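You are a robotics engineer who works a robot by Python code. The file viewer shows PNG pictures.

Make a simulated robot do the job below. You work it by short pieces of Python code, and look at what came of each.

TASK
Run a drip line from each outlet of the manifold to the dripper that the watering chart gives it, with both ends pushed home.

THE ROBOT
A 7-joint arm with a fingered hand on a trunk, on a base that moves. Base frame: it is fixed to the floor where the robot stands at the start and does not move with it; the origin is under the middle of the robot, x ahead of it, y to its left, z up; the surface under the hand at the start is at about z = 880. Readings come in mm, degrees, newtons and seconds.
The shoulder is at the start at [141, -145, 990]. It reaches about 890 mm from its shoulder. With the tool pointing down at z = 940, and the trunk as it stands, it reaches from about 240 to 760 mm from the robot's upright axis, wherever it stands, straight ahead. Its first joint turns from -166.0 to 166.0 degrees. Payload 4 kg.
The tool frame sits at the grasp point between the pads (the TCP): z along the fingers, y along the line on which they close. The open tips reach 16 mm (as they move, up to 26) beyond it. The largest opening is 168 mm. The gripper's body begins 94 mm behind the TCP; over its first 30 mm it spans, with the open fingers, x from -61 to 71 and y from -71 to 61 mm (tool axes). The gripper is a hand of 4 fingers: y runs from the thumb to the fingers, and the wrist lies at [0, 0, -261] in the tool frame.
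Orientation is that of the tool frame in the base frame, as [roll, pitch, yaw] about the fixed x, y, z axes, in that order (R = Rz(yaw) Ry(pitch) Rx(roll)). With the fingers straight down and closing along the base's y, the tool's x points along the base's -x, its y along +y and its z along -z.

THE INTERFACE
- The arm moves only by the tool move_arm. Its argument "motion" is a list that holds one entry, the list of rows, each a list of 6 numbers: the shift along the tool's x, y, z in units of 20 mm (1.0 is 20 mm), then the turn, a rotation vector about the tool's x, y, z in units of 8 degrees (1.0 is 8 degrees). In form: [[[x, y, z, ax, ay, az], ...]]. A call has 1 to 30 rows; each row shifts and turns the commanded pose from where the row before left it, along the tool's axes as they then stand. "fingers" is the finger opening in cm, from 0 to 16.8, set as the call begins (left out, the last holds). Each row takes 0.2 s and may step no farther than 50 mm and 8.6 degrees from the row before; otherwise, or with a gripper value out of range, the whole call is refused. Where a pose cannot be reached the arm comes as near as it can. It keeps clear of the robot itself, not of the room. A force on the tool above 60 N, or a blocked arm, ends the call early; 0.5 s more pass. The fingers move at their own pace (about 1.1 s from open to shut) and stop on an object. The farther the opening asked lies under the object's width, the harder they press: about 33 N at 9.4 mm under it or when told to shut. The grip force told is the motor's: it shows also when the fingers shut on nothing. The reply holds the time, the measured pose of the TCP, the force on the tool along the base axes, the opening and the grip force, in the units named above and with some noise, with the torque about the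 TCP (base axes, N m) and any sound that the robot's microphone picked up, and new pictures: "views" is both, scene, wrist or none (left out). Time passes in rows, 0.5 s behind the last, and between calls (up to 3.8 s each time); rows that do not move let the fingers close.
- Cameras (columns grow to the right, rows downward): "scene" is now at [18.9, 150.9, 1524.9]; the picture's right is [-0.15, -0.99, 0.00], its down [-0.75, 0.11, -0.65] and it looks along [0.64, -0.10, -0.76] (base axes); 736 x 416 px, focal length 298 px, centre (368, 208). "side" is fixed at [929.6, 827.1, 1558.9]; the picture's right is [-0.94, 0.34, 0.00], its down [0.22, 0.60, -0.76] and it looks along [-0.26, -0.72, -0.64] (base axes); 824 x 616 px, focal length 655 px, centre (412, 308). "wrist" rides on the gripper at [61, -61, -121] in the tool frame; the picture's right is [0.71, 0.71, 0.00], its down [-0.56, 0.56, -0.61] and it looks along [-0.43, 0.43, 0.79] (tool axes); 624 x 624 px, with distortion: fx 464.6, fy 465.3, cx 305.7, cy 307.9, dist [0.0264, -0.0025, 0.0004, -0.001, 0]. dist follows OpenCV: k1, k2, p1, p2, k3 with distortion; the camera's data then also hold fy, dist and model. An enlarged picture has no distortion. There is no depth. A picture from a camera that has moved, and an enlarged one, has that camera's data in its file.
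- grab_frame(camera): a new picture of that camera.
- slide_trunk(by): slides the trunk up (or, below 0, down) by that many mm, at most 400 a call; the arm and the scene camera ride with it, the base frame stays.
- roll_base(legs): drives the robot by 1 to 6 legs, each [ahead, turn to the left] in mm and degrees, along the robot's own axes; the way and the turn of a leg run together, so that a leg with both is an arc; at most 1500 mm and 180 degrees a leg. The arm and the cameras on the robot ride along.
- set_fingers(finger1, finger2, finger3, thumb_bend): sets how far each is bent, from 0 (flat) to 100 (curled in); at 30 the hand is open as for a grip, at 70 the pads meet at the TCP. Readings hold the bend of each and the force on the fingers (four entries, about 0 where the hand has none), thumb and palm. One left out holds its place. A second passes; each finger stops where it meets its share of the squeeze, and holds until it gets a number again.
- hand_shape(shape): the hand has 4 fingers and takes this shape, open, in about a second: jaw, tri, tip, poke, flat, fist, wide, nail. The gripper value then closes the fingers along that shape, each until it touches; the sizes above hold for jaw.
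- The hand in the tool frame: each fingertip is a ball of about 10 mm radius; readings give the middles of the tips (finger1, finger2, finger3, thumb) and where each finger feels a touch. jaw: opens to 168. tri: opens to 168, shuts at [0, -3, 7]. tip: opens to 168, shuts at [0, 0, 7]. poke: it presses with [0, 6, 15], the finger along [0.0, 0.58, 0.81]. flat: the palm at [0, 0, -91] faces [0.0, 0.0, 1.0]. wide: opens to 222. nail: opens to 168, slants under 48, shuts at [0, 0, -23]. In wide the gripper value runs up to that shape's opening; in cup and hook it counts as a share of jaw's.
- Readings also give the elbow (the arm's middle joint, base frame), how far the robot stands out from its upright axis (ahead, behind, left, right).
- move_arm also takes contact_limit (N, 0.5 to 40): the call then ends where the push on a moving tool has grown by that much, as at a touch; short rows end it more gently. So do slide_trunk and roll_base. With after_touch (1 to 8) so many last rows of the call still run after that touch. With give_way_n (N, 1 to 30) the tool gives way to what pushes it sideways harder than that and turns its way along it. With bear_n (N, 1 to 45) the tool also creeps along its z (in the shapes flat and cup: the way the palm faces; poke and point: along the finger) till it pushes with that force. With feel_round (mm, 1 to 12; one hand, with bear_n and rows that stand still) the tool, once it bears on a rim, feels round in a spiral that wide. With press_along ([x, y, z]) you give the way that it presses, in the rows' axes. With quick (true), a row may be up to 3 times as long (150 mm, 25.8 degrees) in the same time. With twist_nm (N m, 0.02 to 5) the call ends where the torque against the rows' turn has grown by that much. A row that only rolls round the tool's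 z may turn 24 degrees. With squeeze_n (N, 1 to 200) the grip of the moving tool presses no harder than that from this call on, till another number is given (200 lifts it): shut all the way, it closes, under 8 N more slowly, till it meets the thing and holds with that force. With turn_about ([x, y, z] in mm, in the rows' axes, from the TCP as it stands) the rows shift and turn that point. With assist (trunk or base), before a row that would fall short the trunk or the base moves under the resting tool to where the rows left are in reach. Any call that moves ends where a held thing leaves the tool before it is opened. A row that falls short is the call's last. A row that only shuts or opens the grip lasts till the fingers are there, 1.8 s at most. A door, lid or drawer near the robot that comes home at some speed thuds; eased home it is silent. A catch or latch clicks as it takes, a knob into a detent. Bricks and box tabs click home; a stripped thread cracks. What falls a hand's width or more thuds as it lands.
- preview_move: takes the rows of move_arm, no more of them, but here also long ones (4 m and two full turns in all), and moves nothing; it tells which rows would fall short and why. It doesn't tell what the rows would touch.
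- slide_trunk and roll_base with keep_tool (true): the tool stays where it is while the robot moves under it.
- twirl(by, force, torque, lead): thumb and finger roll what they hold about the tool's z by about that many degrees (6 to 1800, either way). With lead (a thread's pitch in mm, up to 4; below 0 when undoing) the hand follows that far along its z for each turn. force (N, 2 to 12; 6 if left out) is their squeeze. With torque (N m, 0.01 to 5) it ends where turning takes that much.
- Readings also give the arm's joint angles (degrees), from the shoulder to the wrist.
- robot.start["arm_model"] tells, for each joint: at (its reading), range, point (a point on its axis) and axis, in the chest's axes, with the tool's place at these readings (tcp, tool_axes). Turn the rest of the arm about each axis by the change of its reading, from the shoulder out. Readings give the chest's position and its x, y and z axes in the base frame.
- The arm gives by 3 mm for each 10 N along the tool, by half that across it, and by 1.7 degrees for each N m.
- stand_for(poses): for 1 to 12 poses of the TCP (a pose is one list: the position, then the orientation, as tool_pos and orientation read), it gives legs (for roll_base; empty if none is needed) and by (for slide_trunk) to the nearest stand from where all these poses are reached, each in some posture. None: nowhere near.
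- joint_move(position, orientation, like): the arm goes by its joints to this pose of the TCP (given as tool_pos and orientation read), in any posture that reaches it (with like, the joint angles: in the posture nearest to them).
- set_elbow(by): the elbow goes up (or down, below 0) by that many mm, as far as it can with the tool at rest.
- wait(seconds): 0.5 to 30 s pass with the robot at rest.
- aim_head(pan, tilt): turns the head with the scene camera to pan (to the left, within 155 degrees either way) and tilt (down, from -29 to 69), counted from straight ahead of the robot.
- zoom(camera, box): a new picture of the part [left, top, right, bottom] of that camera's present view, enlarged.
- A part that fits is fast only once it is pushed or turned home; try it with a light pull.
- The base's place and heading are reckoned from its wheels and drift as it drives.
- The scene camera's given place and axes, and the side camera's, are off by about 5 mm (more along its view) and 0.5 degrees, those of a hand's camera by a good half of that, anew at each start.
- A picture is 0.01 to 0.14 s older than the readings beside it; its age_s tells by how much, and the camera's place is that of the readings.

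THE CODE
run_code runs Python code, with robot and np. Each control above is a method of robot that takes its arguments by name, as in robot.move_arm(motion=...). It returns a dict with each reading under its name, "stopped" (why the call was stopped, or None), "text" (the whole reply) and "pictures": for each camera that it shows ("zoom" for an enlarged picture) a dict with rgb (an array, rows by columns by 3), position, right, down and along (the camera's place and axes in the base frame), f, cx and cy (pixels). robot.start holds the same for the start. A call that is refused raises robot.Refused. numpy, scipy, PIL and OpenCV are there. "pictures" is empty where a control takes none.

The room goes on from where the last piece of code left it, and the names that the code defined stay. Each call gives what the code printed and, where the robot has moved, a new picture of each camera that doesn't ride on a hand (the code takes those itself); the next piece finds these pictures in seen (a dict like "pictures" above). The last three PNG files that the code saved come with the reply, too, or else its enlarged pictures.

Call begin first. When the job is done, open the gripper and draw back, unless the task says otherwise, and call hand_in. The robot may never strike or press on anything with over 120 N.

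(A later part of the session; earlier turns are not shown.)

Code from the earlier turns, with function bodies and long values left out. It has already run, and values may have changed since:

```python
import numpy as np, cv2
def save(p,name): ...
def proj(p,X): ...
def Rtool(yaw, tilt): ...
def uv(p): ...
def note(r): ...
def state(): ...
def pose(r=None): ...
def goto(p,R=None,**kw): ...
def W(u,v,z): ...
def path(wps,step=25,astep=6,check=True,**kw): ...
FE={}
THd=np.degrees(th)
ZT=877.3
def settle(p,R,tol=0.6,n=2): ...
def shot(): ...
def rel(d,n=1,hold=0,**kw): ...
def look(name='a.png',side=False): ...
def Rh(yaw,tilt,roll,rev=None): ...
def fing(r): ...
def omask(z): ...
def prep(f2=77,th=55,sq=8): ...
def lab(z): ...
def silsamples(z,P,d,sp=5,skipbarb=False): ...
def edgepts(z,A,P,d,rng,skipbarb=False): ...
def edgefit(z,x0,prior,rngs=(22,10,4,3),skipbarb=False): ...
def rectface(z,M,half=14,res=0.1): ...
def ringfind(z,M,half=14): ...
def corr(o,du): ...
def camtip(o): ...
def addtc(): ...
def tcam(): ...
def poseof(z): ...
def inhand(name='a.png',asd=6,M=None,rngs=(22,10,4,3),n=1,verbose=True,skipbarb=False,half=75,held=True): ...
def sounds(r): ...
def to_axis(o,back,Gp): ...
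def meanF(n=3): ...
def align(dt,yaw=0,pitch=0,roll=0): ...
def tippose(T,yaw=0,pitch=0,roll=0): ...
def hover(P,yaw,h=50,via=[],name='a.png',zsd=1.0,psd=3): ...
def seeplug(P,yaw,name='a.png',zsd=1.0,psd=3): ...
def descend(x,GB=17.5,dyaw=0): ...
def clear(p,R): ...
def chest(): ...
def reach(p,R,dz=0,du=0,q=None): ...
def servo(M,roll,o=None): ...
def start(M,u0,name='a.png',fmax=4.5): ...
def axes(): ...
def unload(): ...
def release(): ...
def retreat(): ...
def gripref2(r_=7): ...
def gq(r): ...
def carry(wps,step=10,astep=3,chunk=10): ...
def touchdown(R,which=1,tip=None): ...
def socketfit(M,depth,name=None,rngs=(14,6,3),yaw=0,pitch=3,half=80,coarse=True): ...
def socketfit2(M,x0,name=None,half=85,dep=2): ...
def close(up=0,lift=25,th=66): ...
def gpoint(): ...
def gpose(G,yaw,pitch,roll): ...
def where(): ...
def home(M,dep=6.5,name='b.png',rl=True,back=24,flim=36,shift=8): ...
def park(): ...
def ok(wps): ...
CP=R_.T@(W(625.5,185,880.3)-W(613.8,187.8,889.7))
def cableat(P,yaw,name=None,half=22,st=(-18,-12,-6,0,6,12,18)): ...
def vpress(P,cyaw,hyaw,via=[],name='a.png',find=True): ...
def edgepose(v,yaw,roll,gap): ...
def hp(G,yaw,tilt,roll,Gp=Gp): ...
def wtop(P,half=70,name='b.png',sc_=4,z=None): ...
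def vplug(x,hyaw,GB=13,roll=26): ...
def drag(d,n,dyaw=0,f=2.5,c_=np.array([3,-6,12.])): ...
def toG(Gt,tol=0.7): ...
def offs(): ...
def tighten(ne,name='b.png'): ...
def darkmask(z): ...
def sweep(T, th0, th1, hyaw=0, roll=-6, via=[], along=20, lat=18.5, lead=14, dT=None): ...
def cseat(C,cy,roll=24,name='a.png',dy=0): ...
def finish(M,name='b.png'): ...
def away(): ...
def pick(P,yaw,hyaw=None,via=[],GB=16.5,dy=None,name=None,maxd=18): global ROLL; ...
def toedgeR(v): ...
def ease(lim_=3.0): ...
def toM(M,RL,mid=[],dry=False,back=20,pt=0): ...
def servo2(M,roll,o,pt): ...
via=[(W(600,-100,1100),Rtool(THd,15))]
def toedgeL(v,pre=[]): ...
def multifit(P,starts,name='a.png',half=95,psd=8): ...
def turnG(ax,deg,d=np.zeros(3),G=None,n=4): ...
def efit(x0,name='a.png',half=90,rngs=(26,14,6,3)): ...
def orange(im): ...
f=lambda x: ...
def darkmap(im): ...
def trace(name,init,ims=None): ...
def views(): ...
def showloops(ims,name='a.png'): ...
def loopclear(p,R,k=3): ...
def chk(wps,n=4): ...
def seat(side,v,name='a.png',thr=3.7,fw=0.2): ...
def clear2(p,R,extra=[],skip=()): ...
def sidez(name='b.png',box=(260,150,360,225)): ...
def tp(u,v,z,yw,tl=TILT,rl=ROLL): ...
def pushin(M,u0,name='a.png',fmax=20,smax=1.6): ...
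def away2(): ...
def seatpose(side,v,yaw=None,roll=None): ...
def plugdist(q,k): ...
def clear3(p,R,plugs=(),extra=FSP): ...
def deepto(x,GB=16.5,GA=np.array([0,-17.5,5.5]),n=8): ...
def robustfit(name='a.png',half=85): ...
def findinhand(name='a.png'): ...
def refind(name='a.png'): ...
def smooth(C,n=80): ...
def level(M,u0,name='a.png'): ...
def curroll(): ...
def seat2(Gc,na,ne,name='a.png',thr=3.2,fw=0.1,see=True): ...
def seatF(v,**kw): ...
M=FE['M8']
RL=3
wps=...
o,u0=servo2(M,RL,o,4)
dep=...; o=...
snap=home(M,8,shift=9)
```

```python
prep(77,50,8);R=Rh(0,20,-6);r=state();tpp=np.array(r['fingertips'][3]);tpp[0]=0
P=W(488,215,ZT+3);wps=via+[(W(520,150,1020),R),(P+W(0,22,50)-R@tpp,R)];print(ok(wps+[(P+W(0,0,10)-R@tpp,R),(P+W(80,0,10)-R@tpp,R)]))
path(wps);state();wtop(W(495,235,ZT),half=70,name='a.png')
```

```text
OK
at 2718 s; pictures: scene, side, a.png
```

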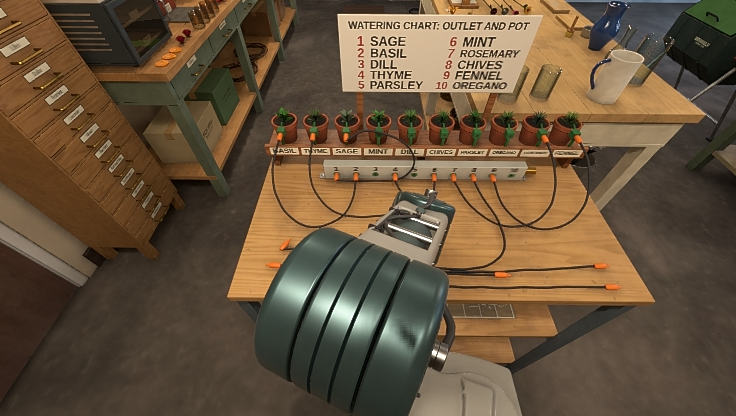

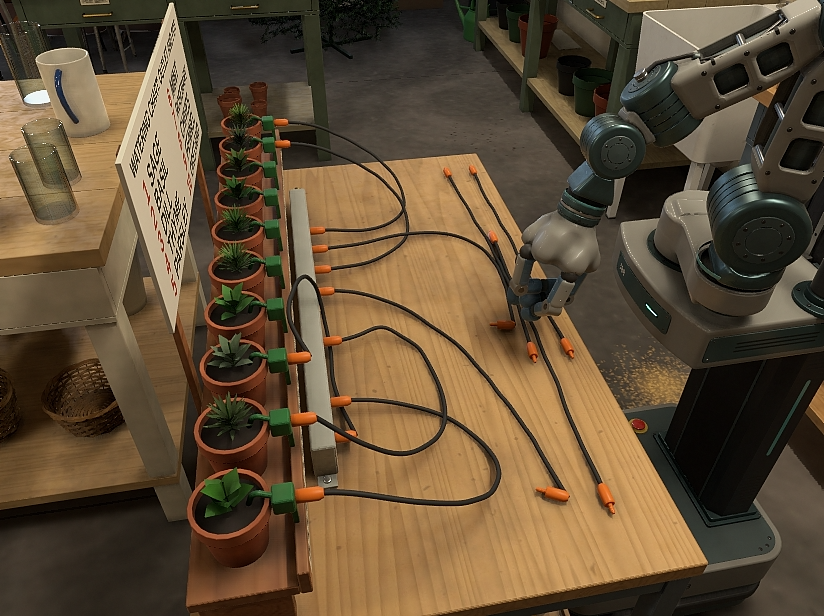

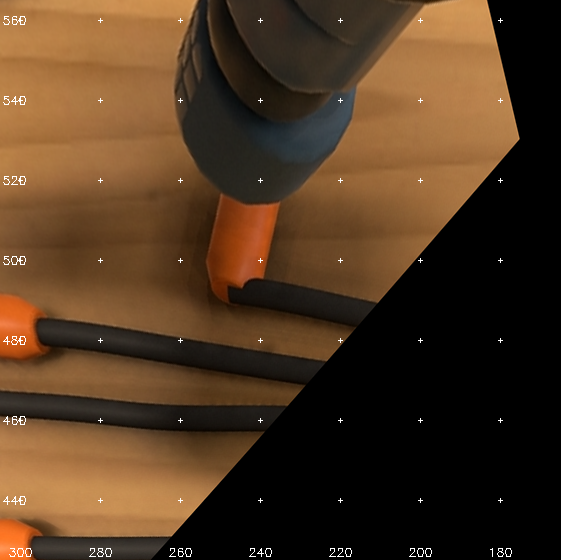

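```python
def tdrag(P,d,R,n=10,f=2.0):
    r=state();tpp=np.array(r['fingertips'][3]);tpp[0]=0
    p0=P+[0,0,24]-R@tpp;goto(p0,R);state();settle(p0,R,tol=1.2,n=1)
    r=rel([0,0,-14],12,contact_limit=2);p,R1=pose();print('thumb at',uv(p+R1@tpp));fing(r)
    return drag(d,n,f=f)
tdrag(W(486,218,ZT+3),W(66,-25,0),R);rel([0,0,40],3);rel(W(-10,25,0),2);state();wtop(W(545,210,ZT),half=80,name='a.png')
```

```text
STOP stopped in row 9: the force on the tool changed by as much as was asked; the commanded pos
thumb at [486.  219.6 895.1]
b 77.0 50.0 tips [-3.3, -4.2] [-51.2, 7.0] ff 0.0 0.1 touch [None, None] None F [-0.4  0.1  0.1]
None
b 77.0 50.0 tips [-3.3, -4.2] [-51.2, 7.0] ff 0.0 0.0 touch [None, None] None F [0.  0.5 0.6]
[547.  245.1 906.5] [-80.4, 106.1, 11.7, 128.2, -15.0, 23.7, -108.5]
at 2727 s; pictures: scene, side, a.png
```

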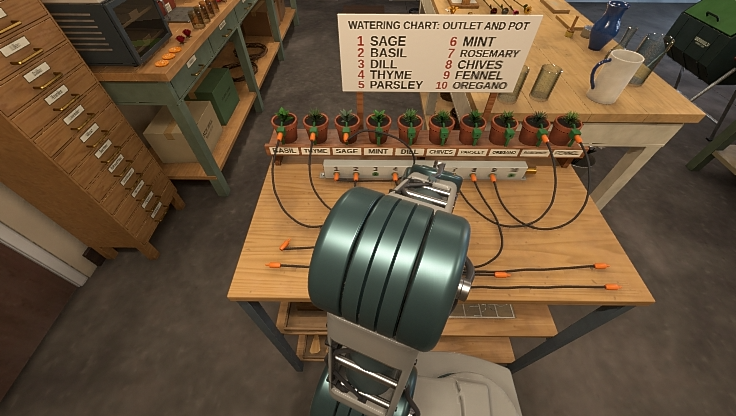

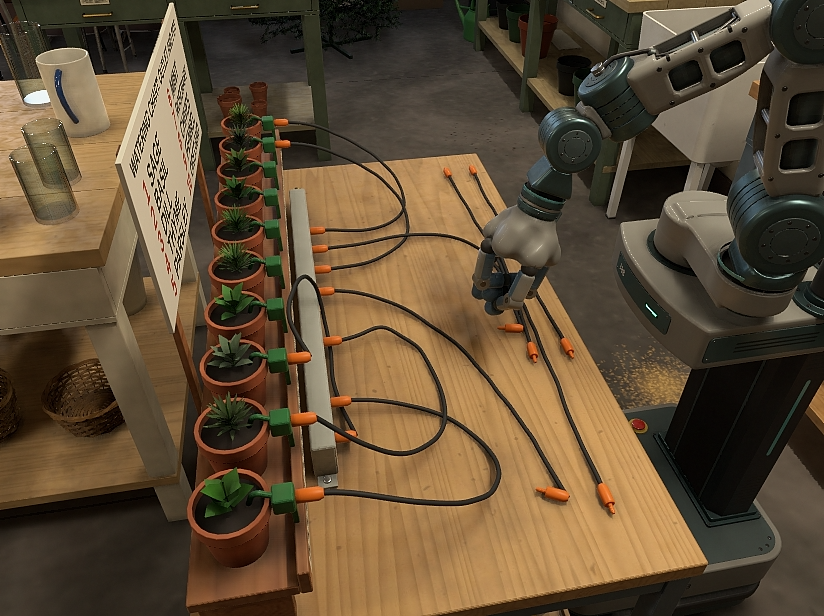

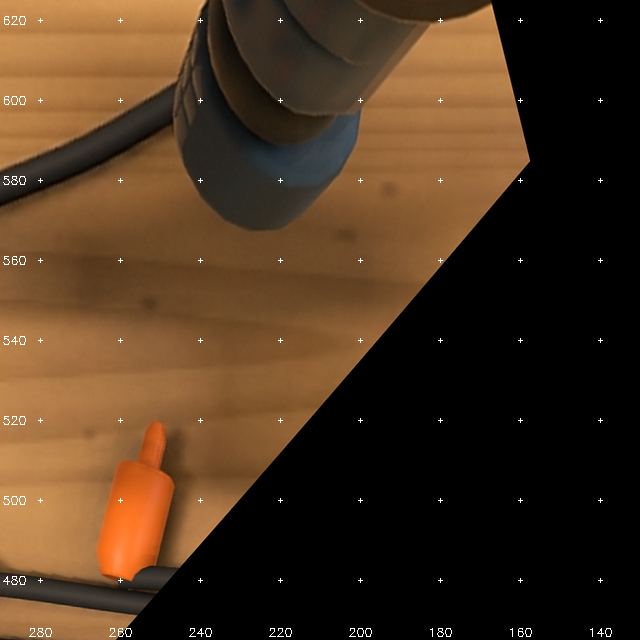

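```python
rel([0,0,60],3);r=park();print(r['joint angles'],r['elbow']);z=look('a.png')
```

```text
[10.2, 67.4, 30.1, 59.5, -48.4, 75.3, -89.1] [343.1, -78.9, 1300.5]
at 2735 s; pictures: scene, side, a.png
```

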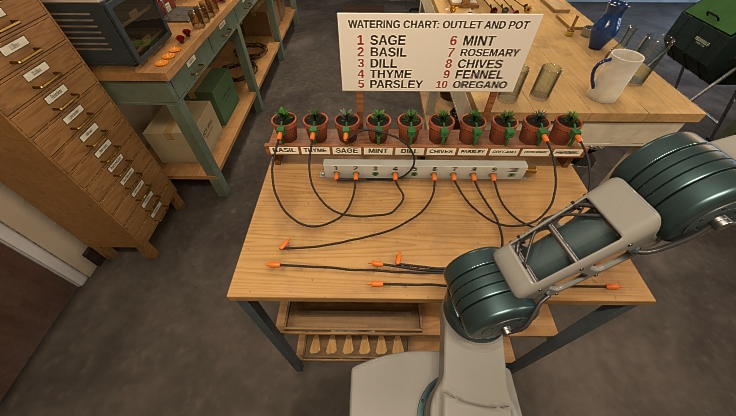

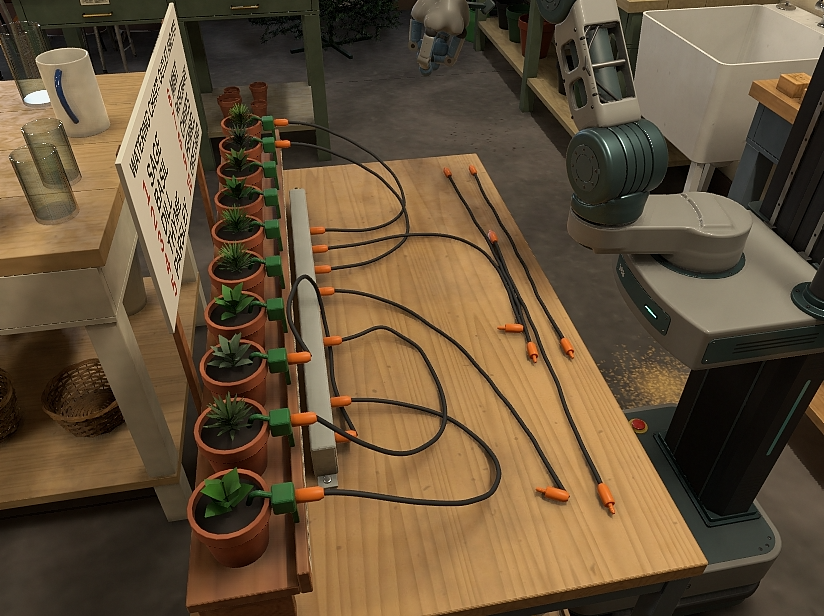

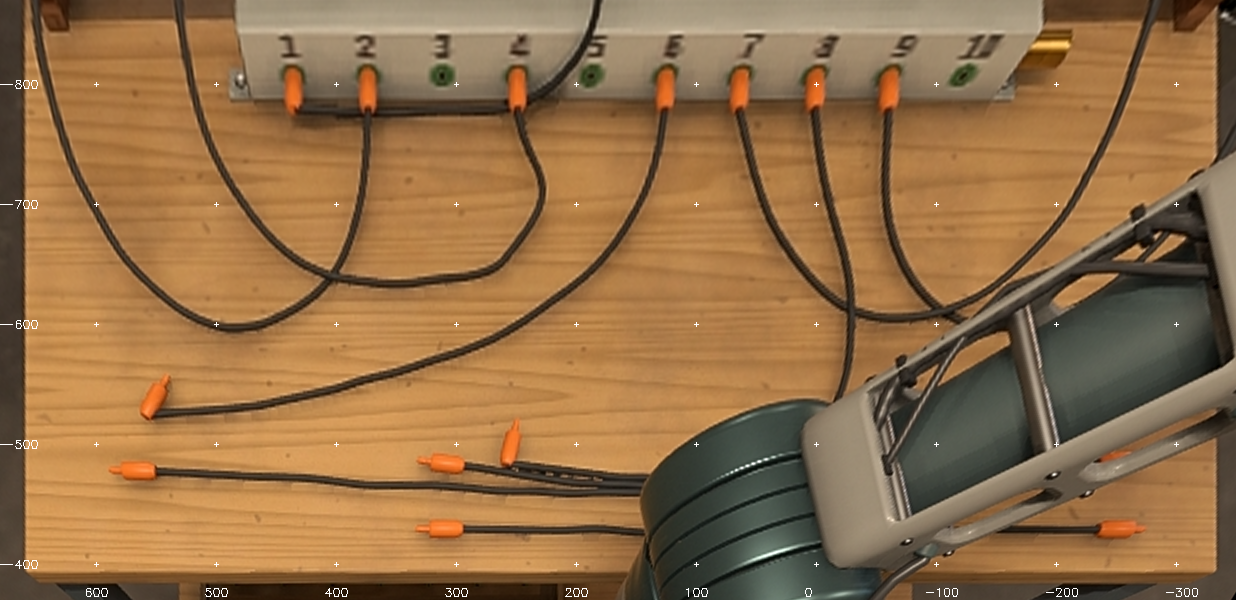

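```python
r=state();print(r['tool_pos'],r['orientation'],uv(pose()[0]),r['joint angles'])
def repost(like=[75,-15,25,70,0,60,-100]):
    r=state();r=note(robot.joint_move(position=r['tool_pos'],orientation=r['orientation'],like=like));print(r['joint angles'],r['stopped'],r['bend']);return r
r=repost();z=look('a.png')
```

```text
[464.4, -381.2, 1086.9] [180.0, 14.9, 140.2] [ 521.9 -297.7 1086.9] [10.2, 67.4, 30.1, 59.5, -48.4, 75.3, -89.1]
[74.2, -26.3, 12.2, 86.0, -11.4, 67.1, -96.5] None [88.0, 77.0, 100.0, 50.0]
at 2739 s; pictures: scene, side, a.png
```

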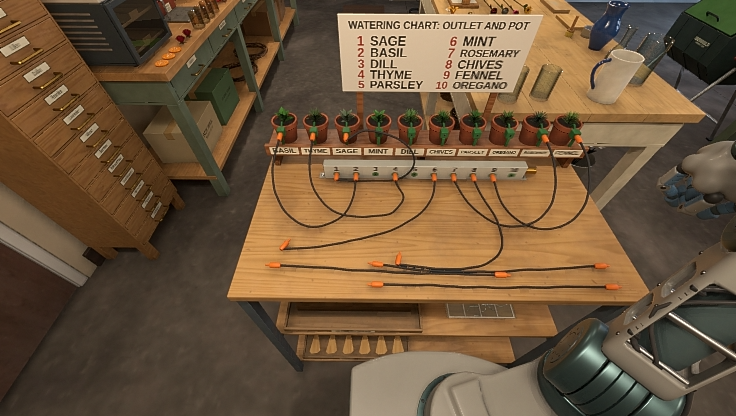

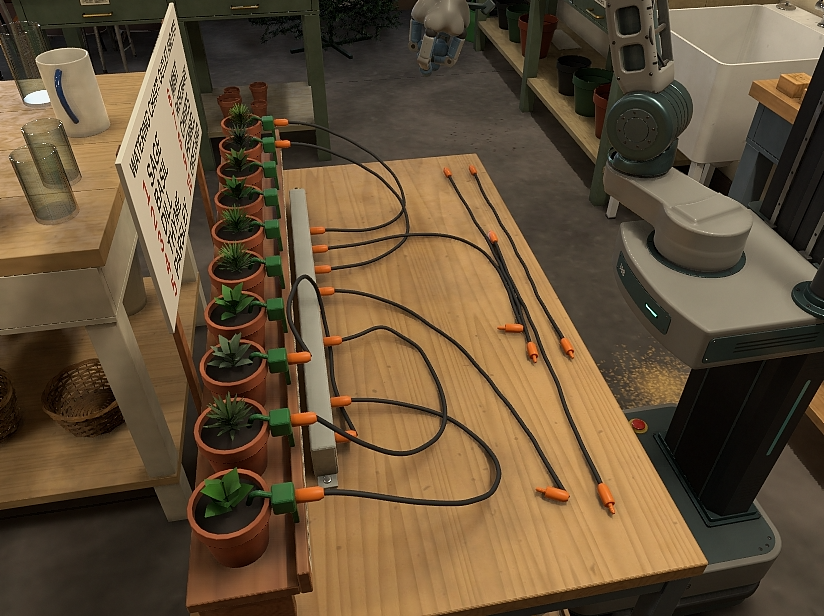

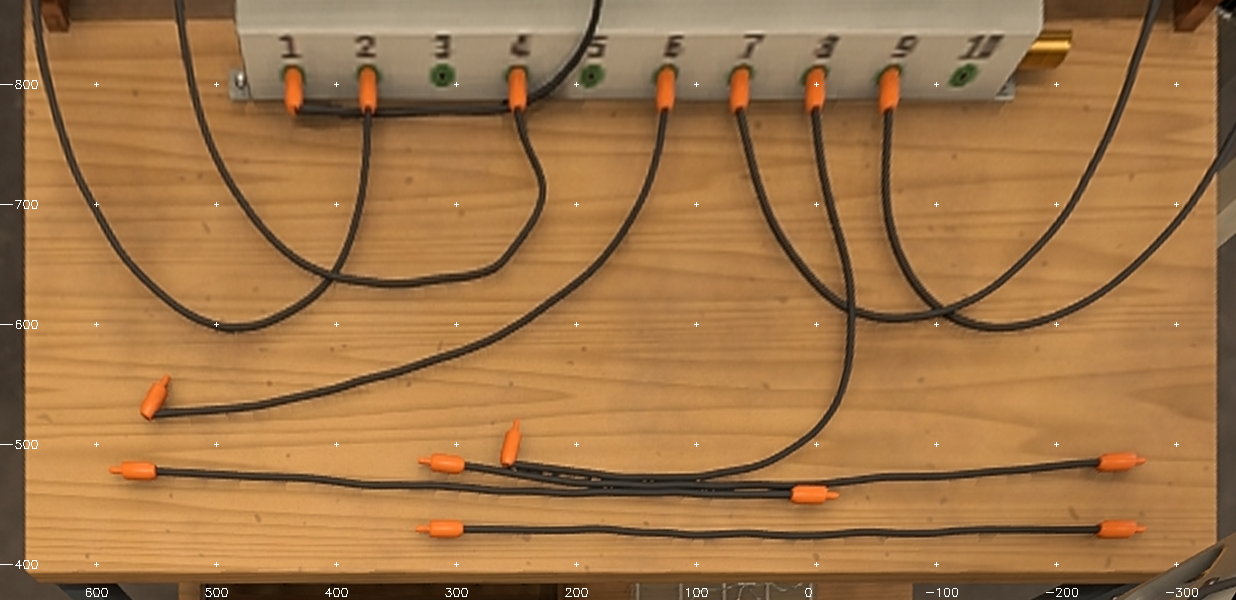

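```python
prep(77,56,8);R=Rh(-60,23,30);P=W(494,17,ZT+3);p=P-R@CP
print(ok(via+[(W(500,0,1000),Rh(-45,22,20)),(p+[0,0,50],R),(p,R),(p+W(80,0,0),R)]),loopclear(p+W(75,10,0),R,1))
P=vpress(P,-57,-60,via=via+[(W(500,0,1000),Rh(-45,22,20))],name='a.png');drag(W(72,8,0),12,dyaw=-5);rel([0,0,35],3);z=sidez(box=(380,200,600,365))
```

```text
OK [(30, 'c7', (0, 46, -38))]
cable [496.9  18.9 880.3] -56.7 7 [ 0.6  0.1 -0.4 -0.5 -0.5 -0.   0.7]
STOP stopped in row 6: the force on the tool changed by as much as was asked; the commanded pos
vpress [2.1 0.9 4.6]
b 76.0 69.0 tips [-2.1, -3.2] [-14.1, 8.0] ff 0.0 0.0 touch [None, None] None F [0.5 0.2 2.7]
None
b 76.0 69.0 tips [-2.1, -3.2] [-14.6, 8.3] ff 0.1 0.0 touch [None, None] None F [-2.9 -0.3  3.2]
[581.5  31.2 892.9] [26.3, -46.2, 34.8, 108.7, 46.8, 58.4, -35.1]
at 2757 s; pictures: scene, side, a.png, b.png
```

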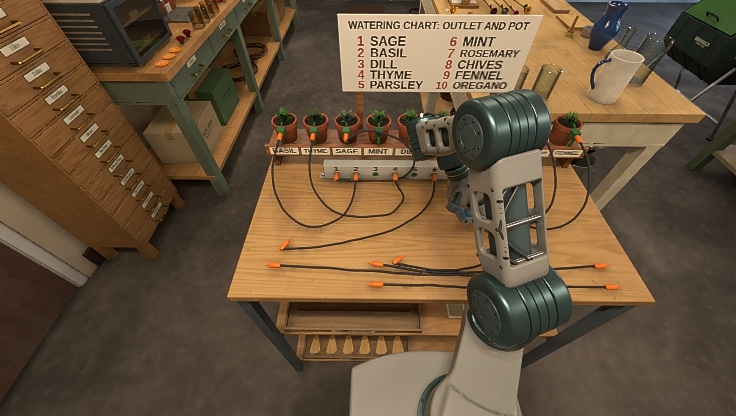

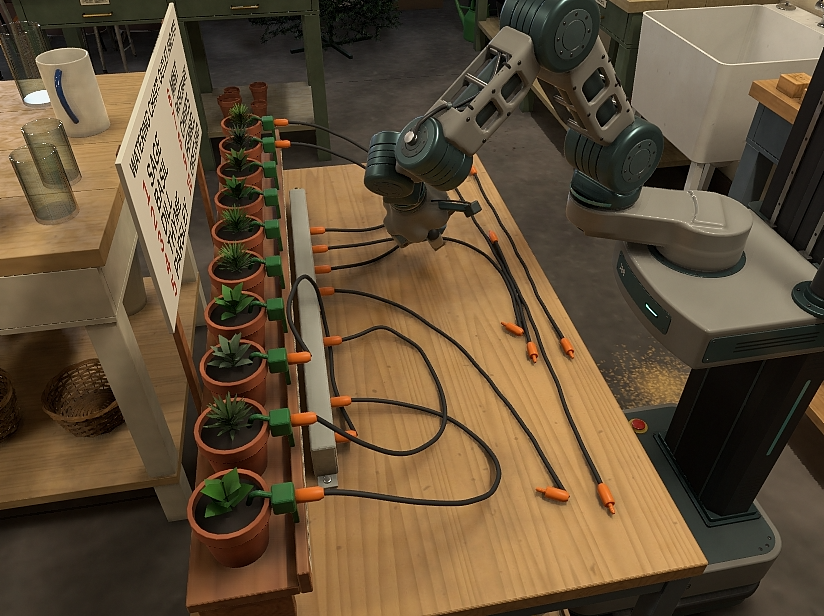

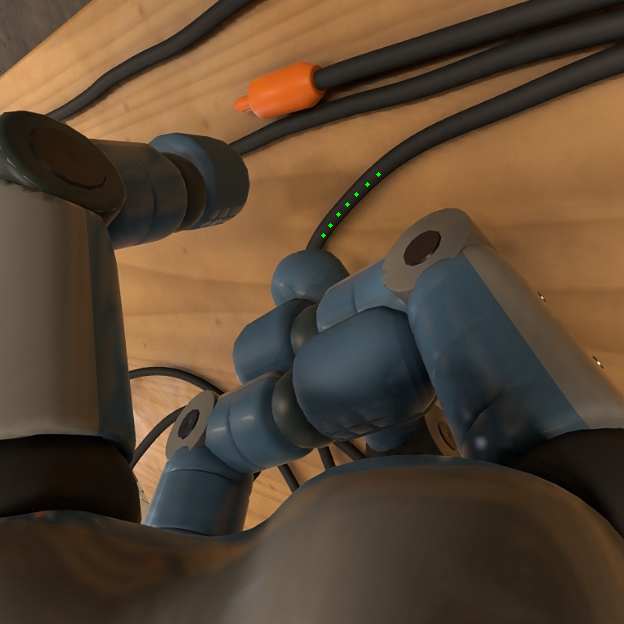

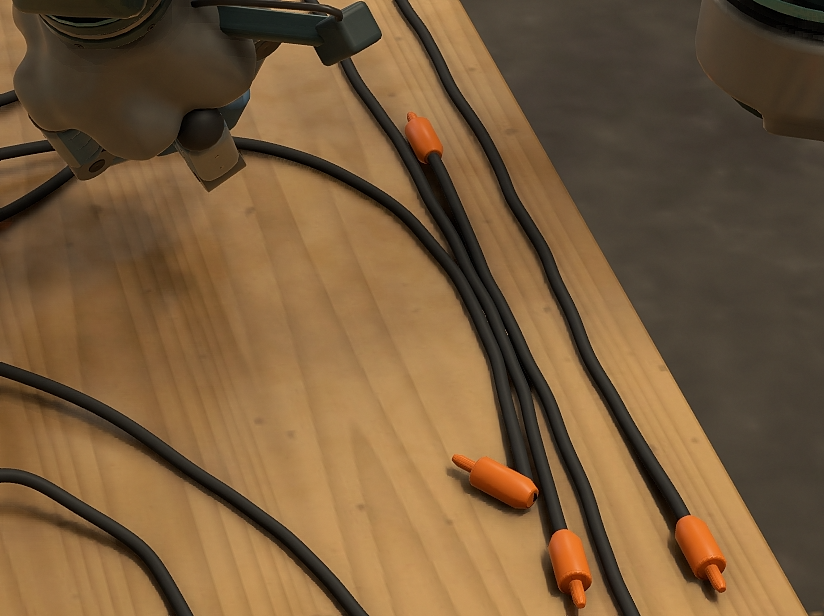

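```python
prep(77,50,8);R=Rh(-35,20,-6);r=state();tpp=np.array(r['fingertips'][3]);tpp[0]=0
def T_(u,v,z): return (W(u,v,z)-R@tpp,R)
pts=[(493,40),(503,100),(525,160),(555,195)]
print(ok([T_(490,0,940),T_(490,0,892)]+[T_(a,b,892) for a,b in pts]+[T_(600,200,892)]))
path([T_(520,10,950),T_(490,0,925)]);state();wtop(W(495,10,ZT),half=50,name='a.png',sc_=5)
```

```text
OK
at 2764 s; pictures: scene, side, a.png
```

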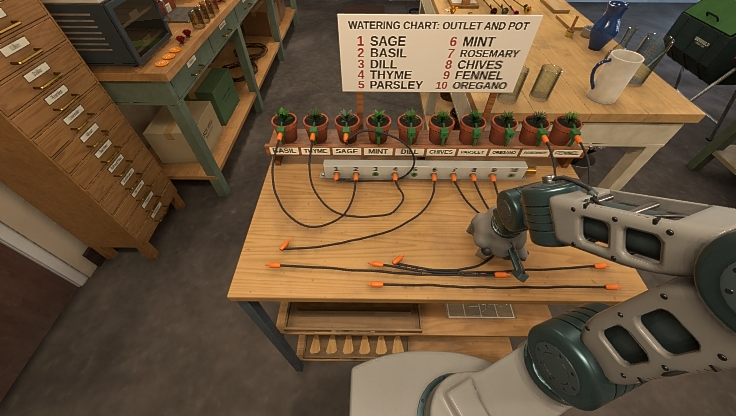

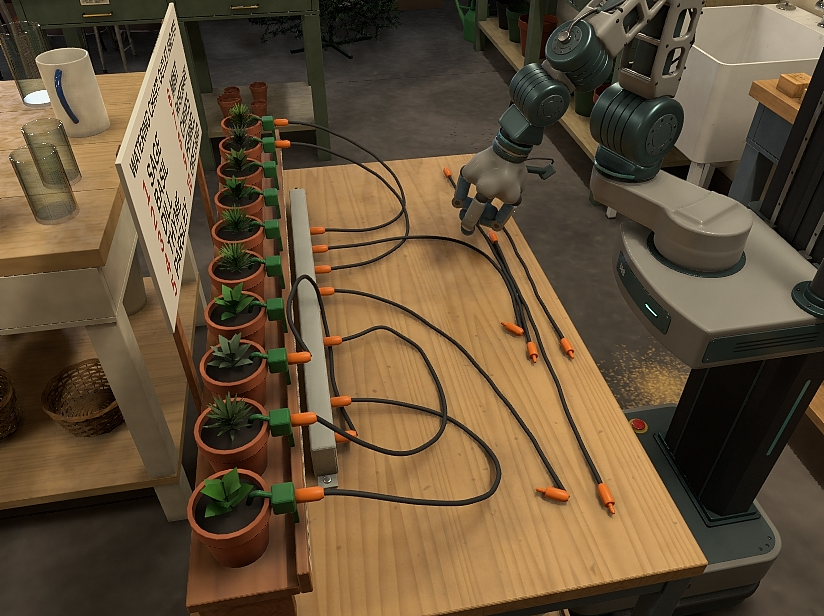

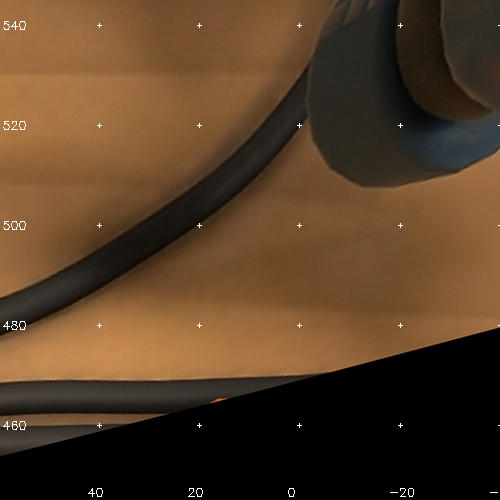

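```python
import inspect
r=state();print(r['bend'],uv(pose()[0]+pose()[1]@tpp))
z=look('a.png');wtop(W(490,40,ZT),100,'b.png',3)
s=robot.grab_frame(camera='side')['pictures']['side'];save(s['rgb'],'c.png')
```

```text
[88.0, 77.0, 100.0, 50.0] [491.    1.2 926.8]
at 2764 s; pictures: scene, side, a.png, b.png, c.png
```

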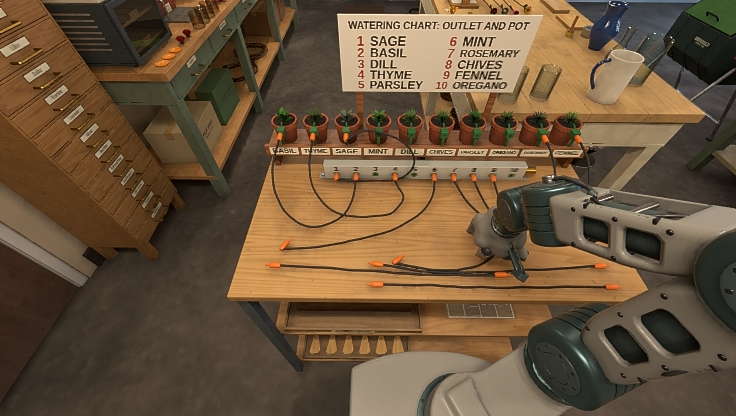

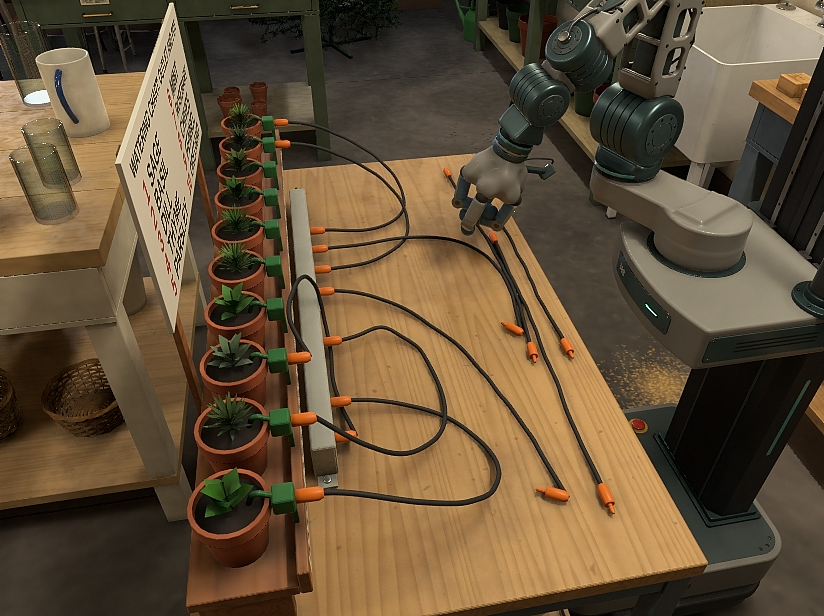

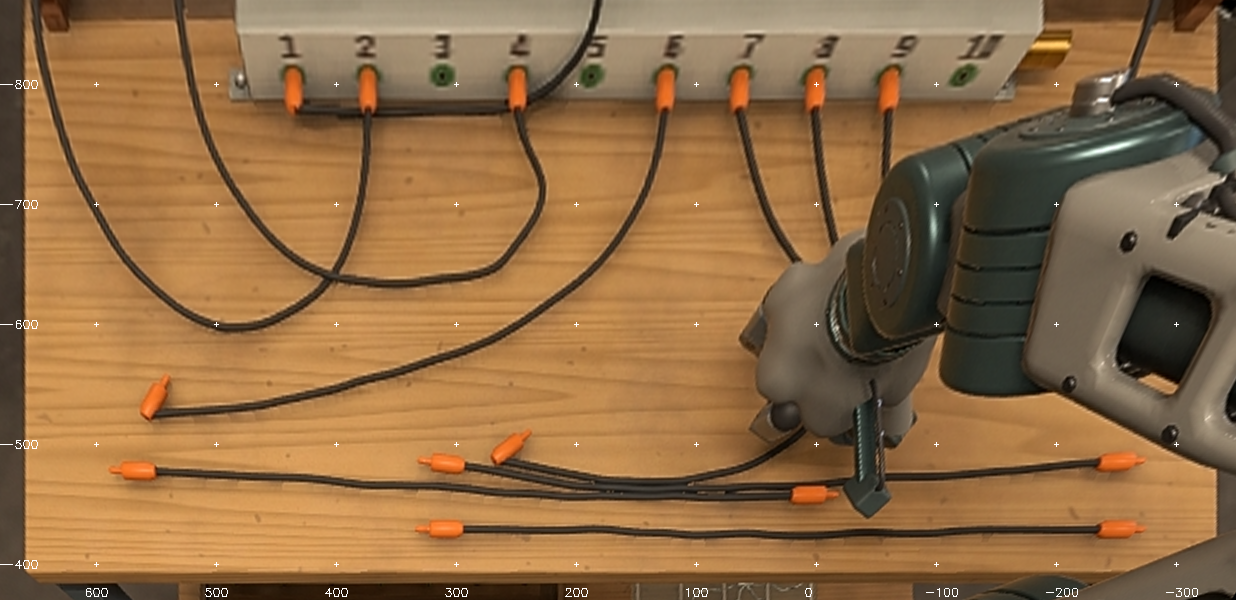

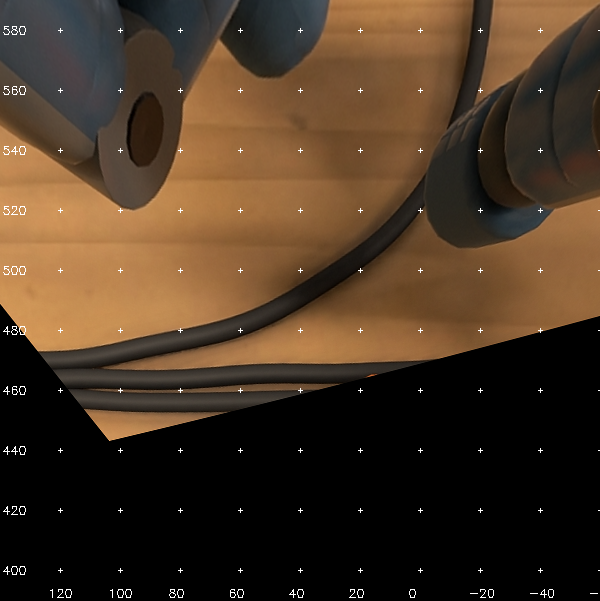

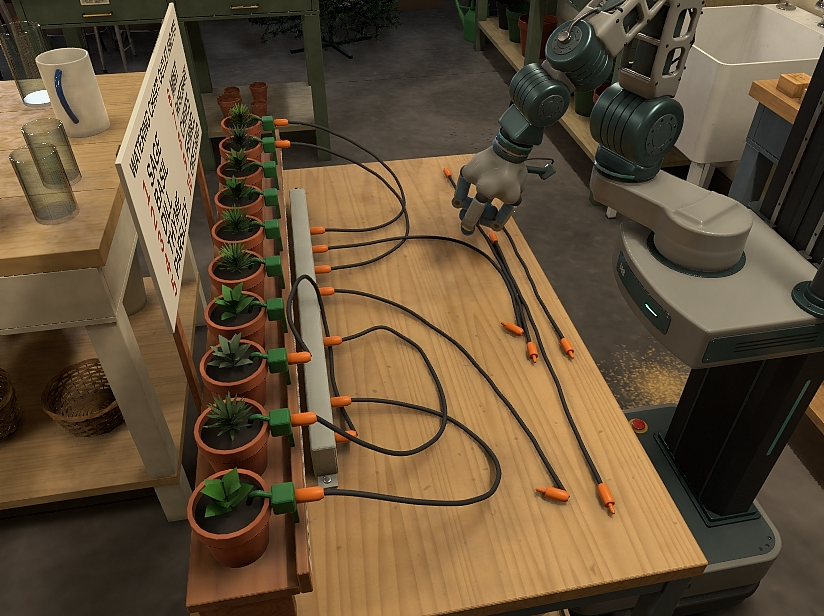

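```python
goto(*T_(490,0,899));state();settle(*T_(490,0,899),tol=1.5,n=1)
r=rel([0,0,-14],12,contact_limit=2);r=rel([0,0,1.0],1,hold=1)
zc=uv(pose()[0]+pose()[1]@tpp)[2];print('zc',zc,r['finger forces'])
r=path([T_(u,v,zc) for u,v in pts[:2]],step=8,contact_limit=6)
print(uv(pose()[0]+pose()[1]@tpp),r['finger forces'],uv(np.array(r['contact_force'])))
wtop(W(510,130,ZT),100,'b.png',3);sidez('c.png',(400,200,620,380))
```

```text
STOP stopped in row 7: the force on the tool changed by as much as was asked; the commanded pos
zc 893.2461494105513 [0.0, 0.1, 0.0, 0.0, 0.0, 0.1]
[502.8  99.7 895.4] [0.0, 0.0, 0.1, 0.0, 0.1, 0.1] [-0.6 -0.5  0.2]
at 2773 s; pictures: scene, side, b.png, c.png
```

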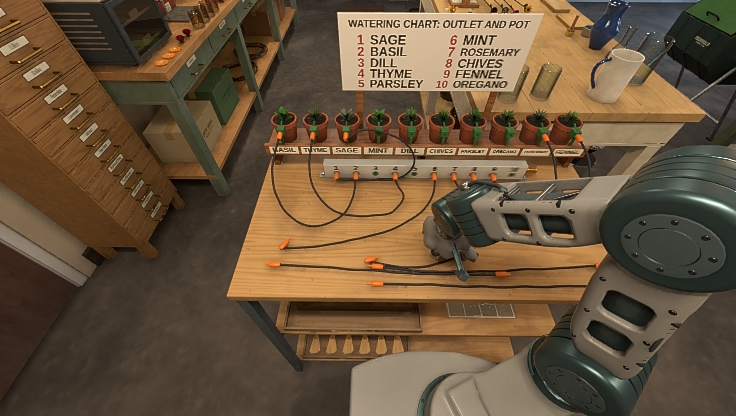

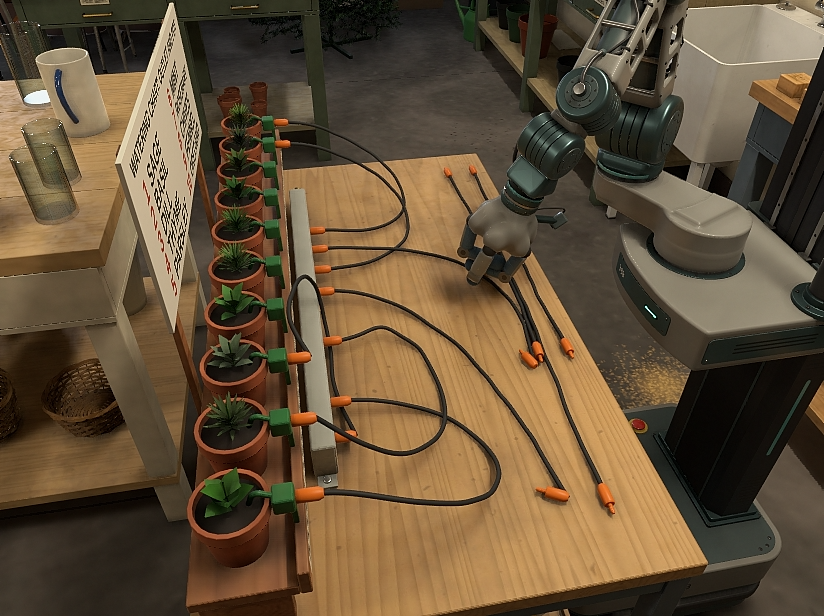

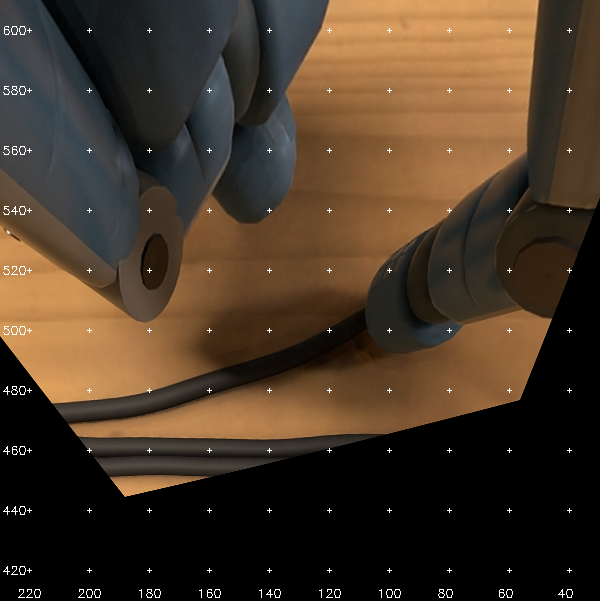

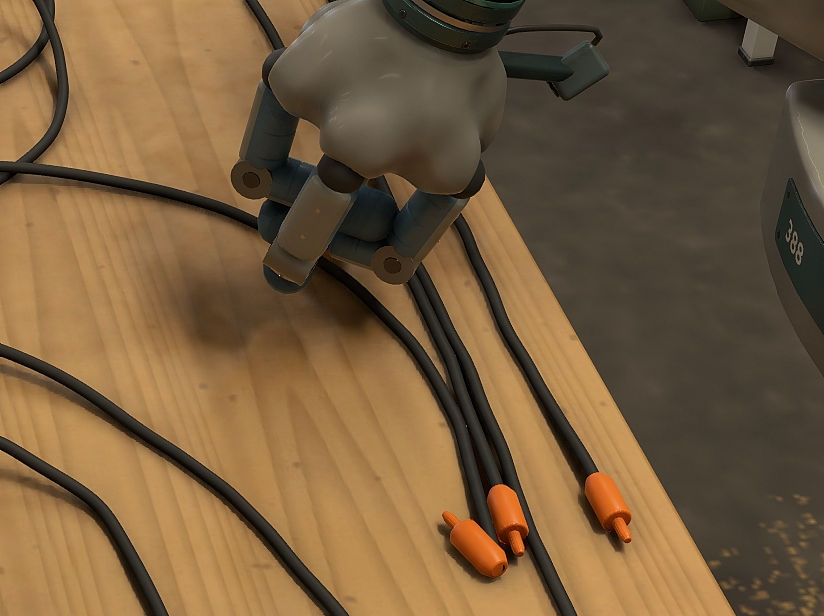

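```python
zc=892.0
r=path([T_(u,v,zc) for u,v in [(508,160),(515,220)]],step=8,contact_limit=6)
print(uv(pose()[0]+pose()[1]@tpp),r['finger forces'],uv(np.array(r['contact_force'])))
wtop(W(520,270,ZT),100,'b.png',3);sidez('c.png',(400,230,620,410))
```

```text
STOP stopped in row 9: the force on the tool changed by as much as was asked; the commanded pose now lies on the row's line, as far along as the tool got
[508.3 153.1 893. ] [0.0, 0.1, 0.0, 0.0, 0.0, 0.0] [ 1.2 -0.6  1.8]
at 2776 s; pictures: scene, side, b.png, c.png
```

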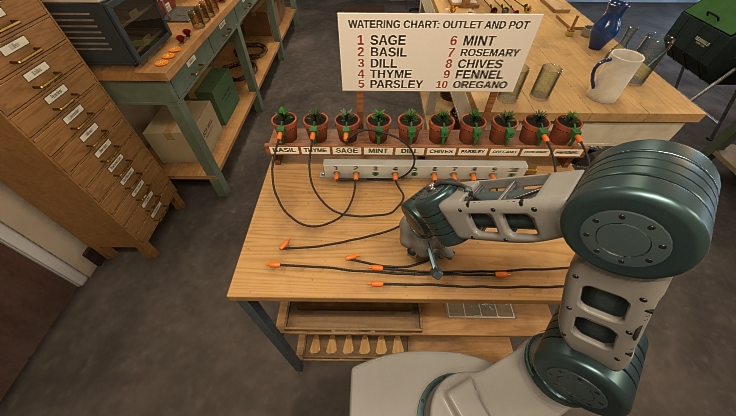

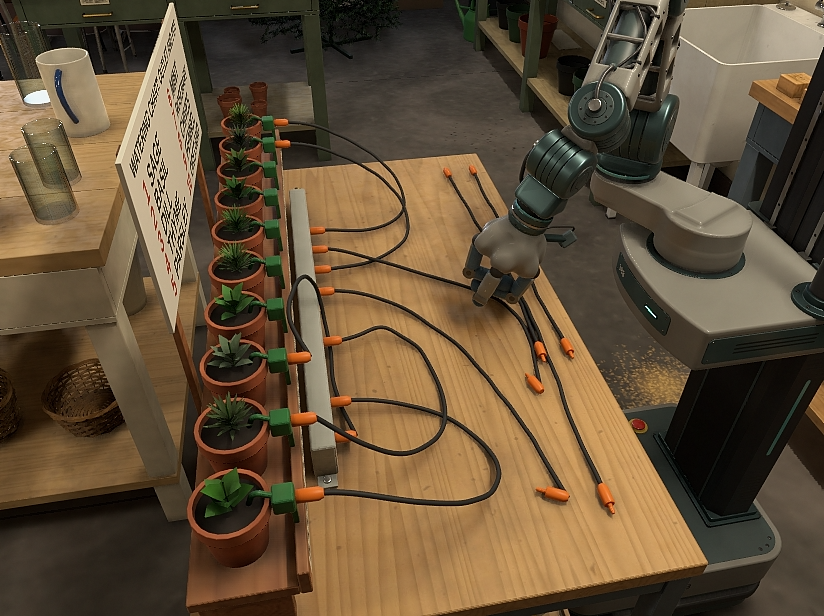

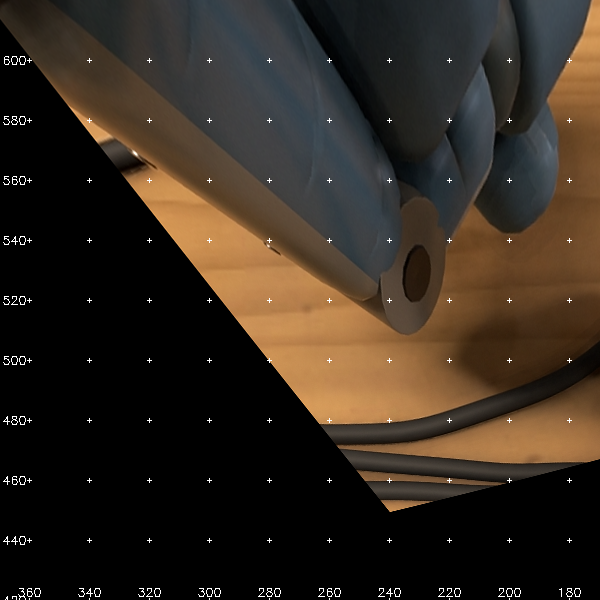

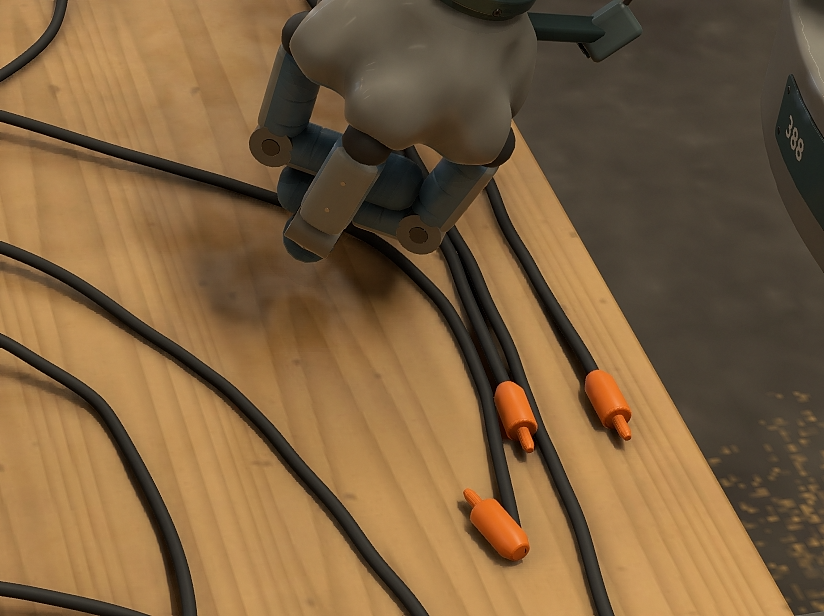

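```python
rel(W(0,-4,6),2);rel([0,0,45],3);park();z=look('a.png')
s=robot.grab_frame(camera='scene')['pictures']['scene']
c=proj(s,FE['M8']);zz=robot.zoom(camera='scene',box=[float(c[0]-60),float(c[1]-30),float(c[0]+60),float(c[1]+38)])['pictures']['zoom'];save(zz['rgb'],'b.png')
sidez('c.png',(270,205,390,295))
```

```text
at 2784 s; pictures: scene, side, a.png, b.png, c.png
```

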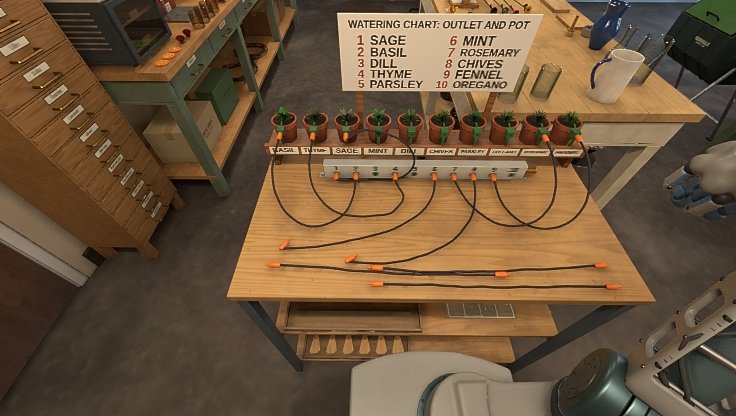

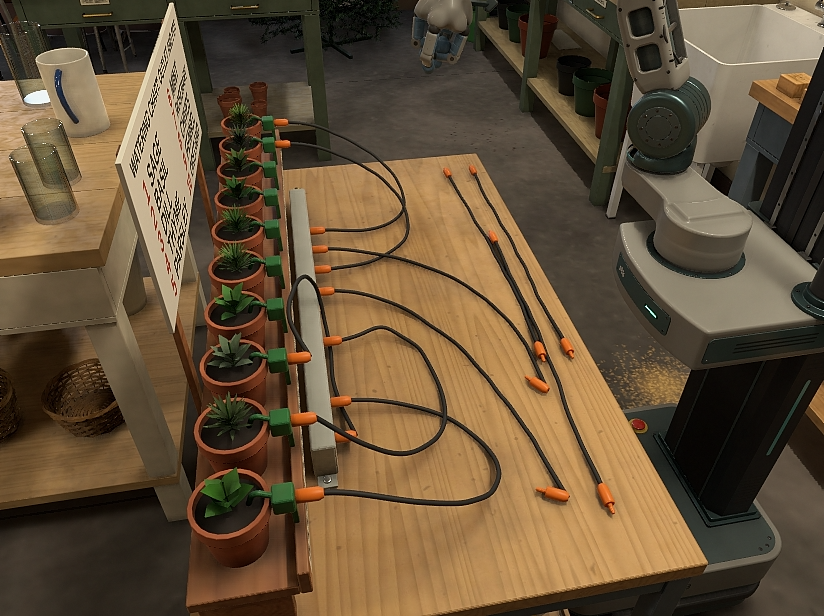

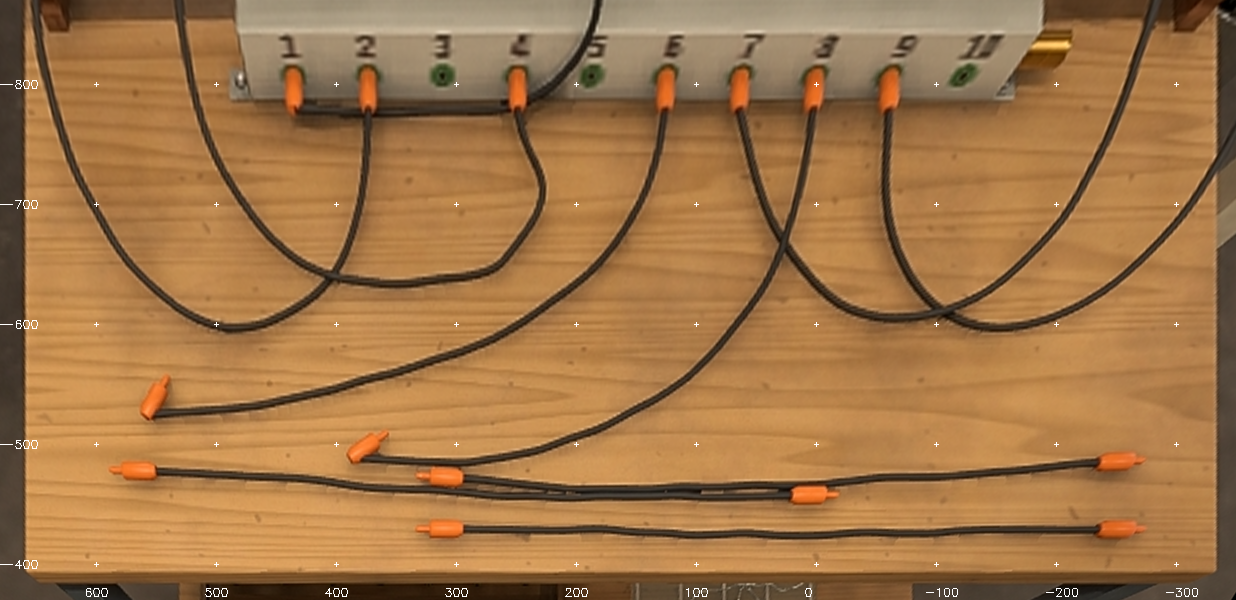

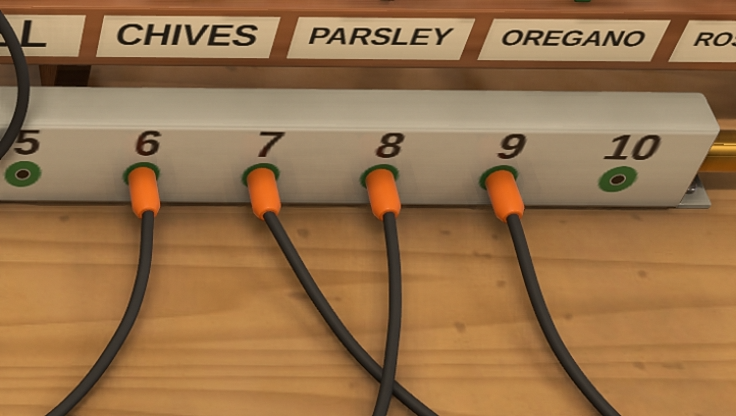

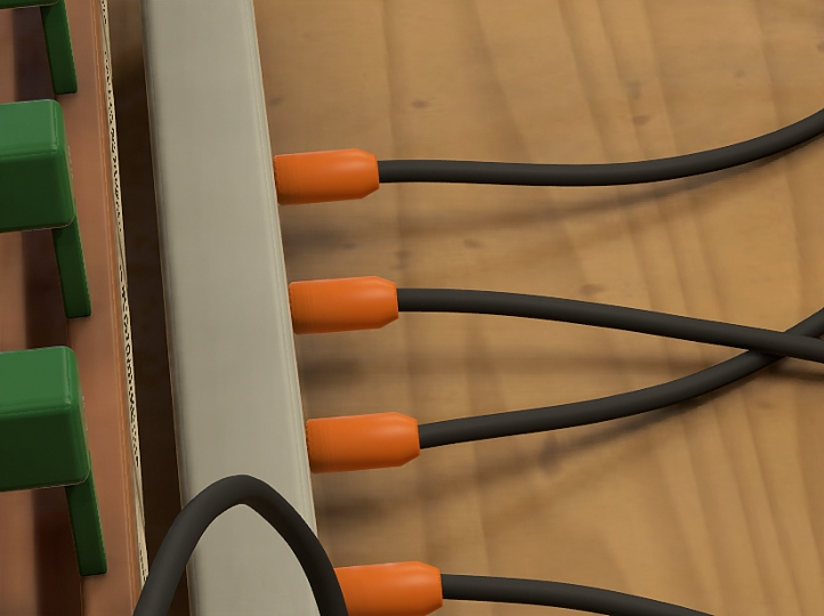

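```python
via=[(W(600,-100,1100),Rtool(THd,15))]
R=Rh(0,20,-6);r=state();tpp=np.array(r['fingertips'][3]);tpp[0]=0
wps=via+[(W(560,150,1050),R),T_(500,345,935)]
print(chk(wps))
```

```text
    ((220.4, (-40, 0, -42), 'drip'), (140, 'c7', (0, -24, 11)))
    ((183.5, (40, 0, -39), 'table'), (162, 'c7', (0, -24, 11)))
    ((80.1, (40, 0, -39), 'table'), (61, 'c6', (0, -24, 11)))
OK
True
at 2784 s; pictures: scene, side
```

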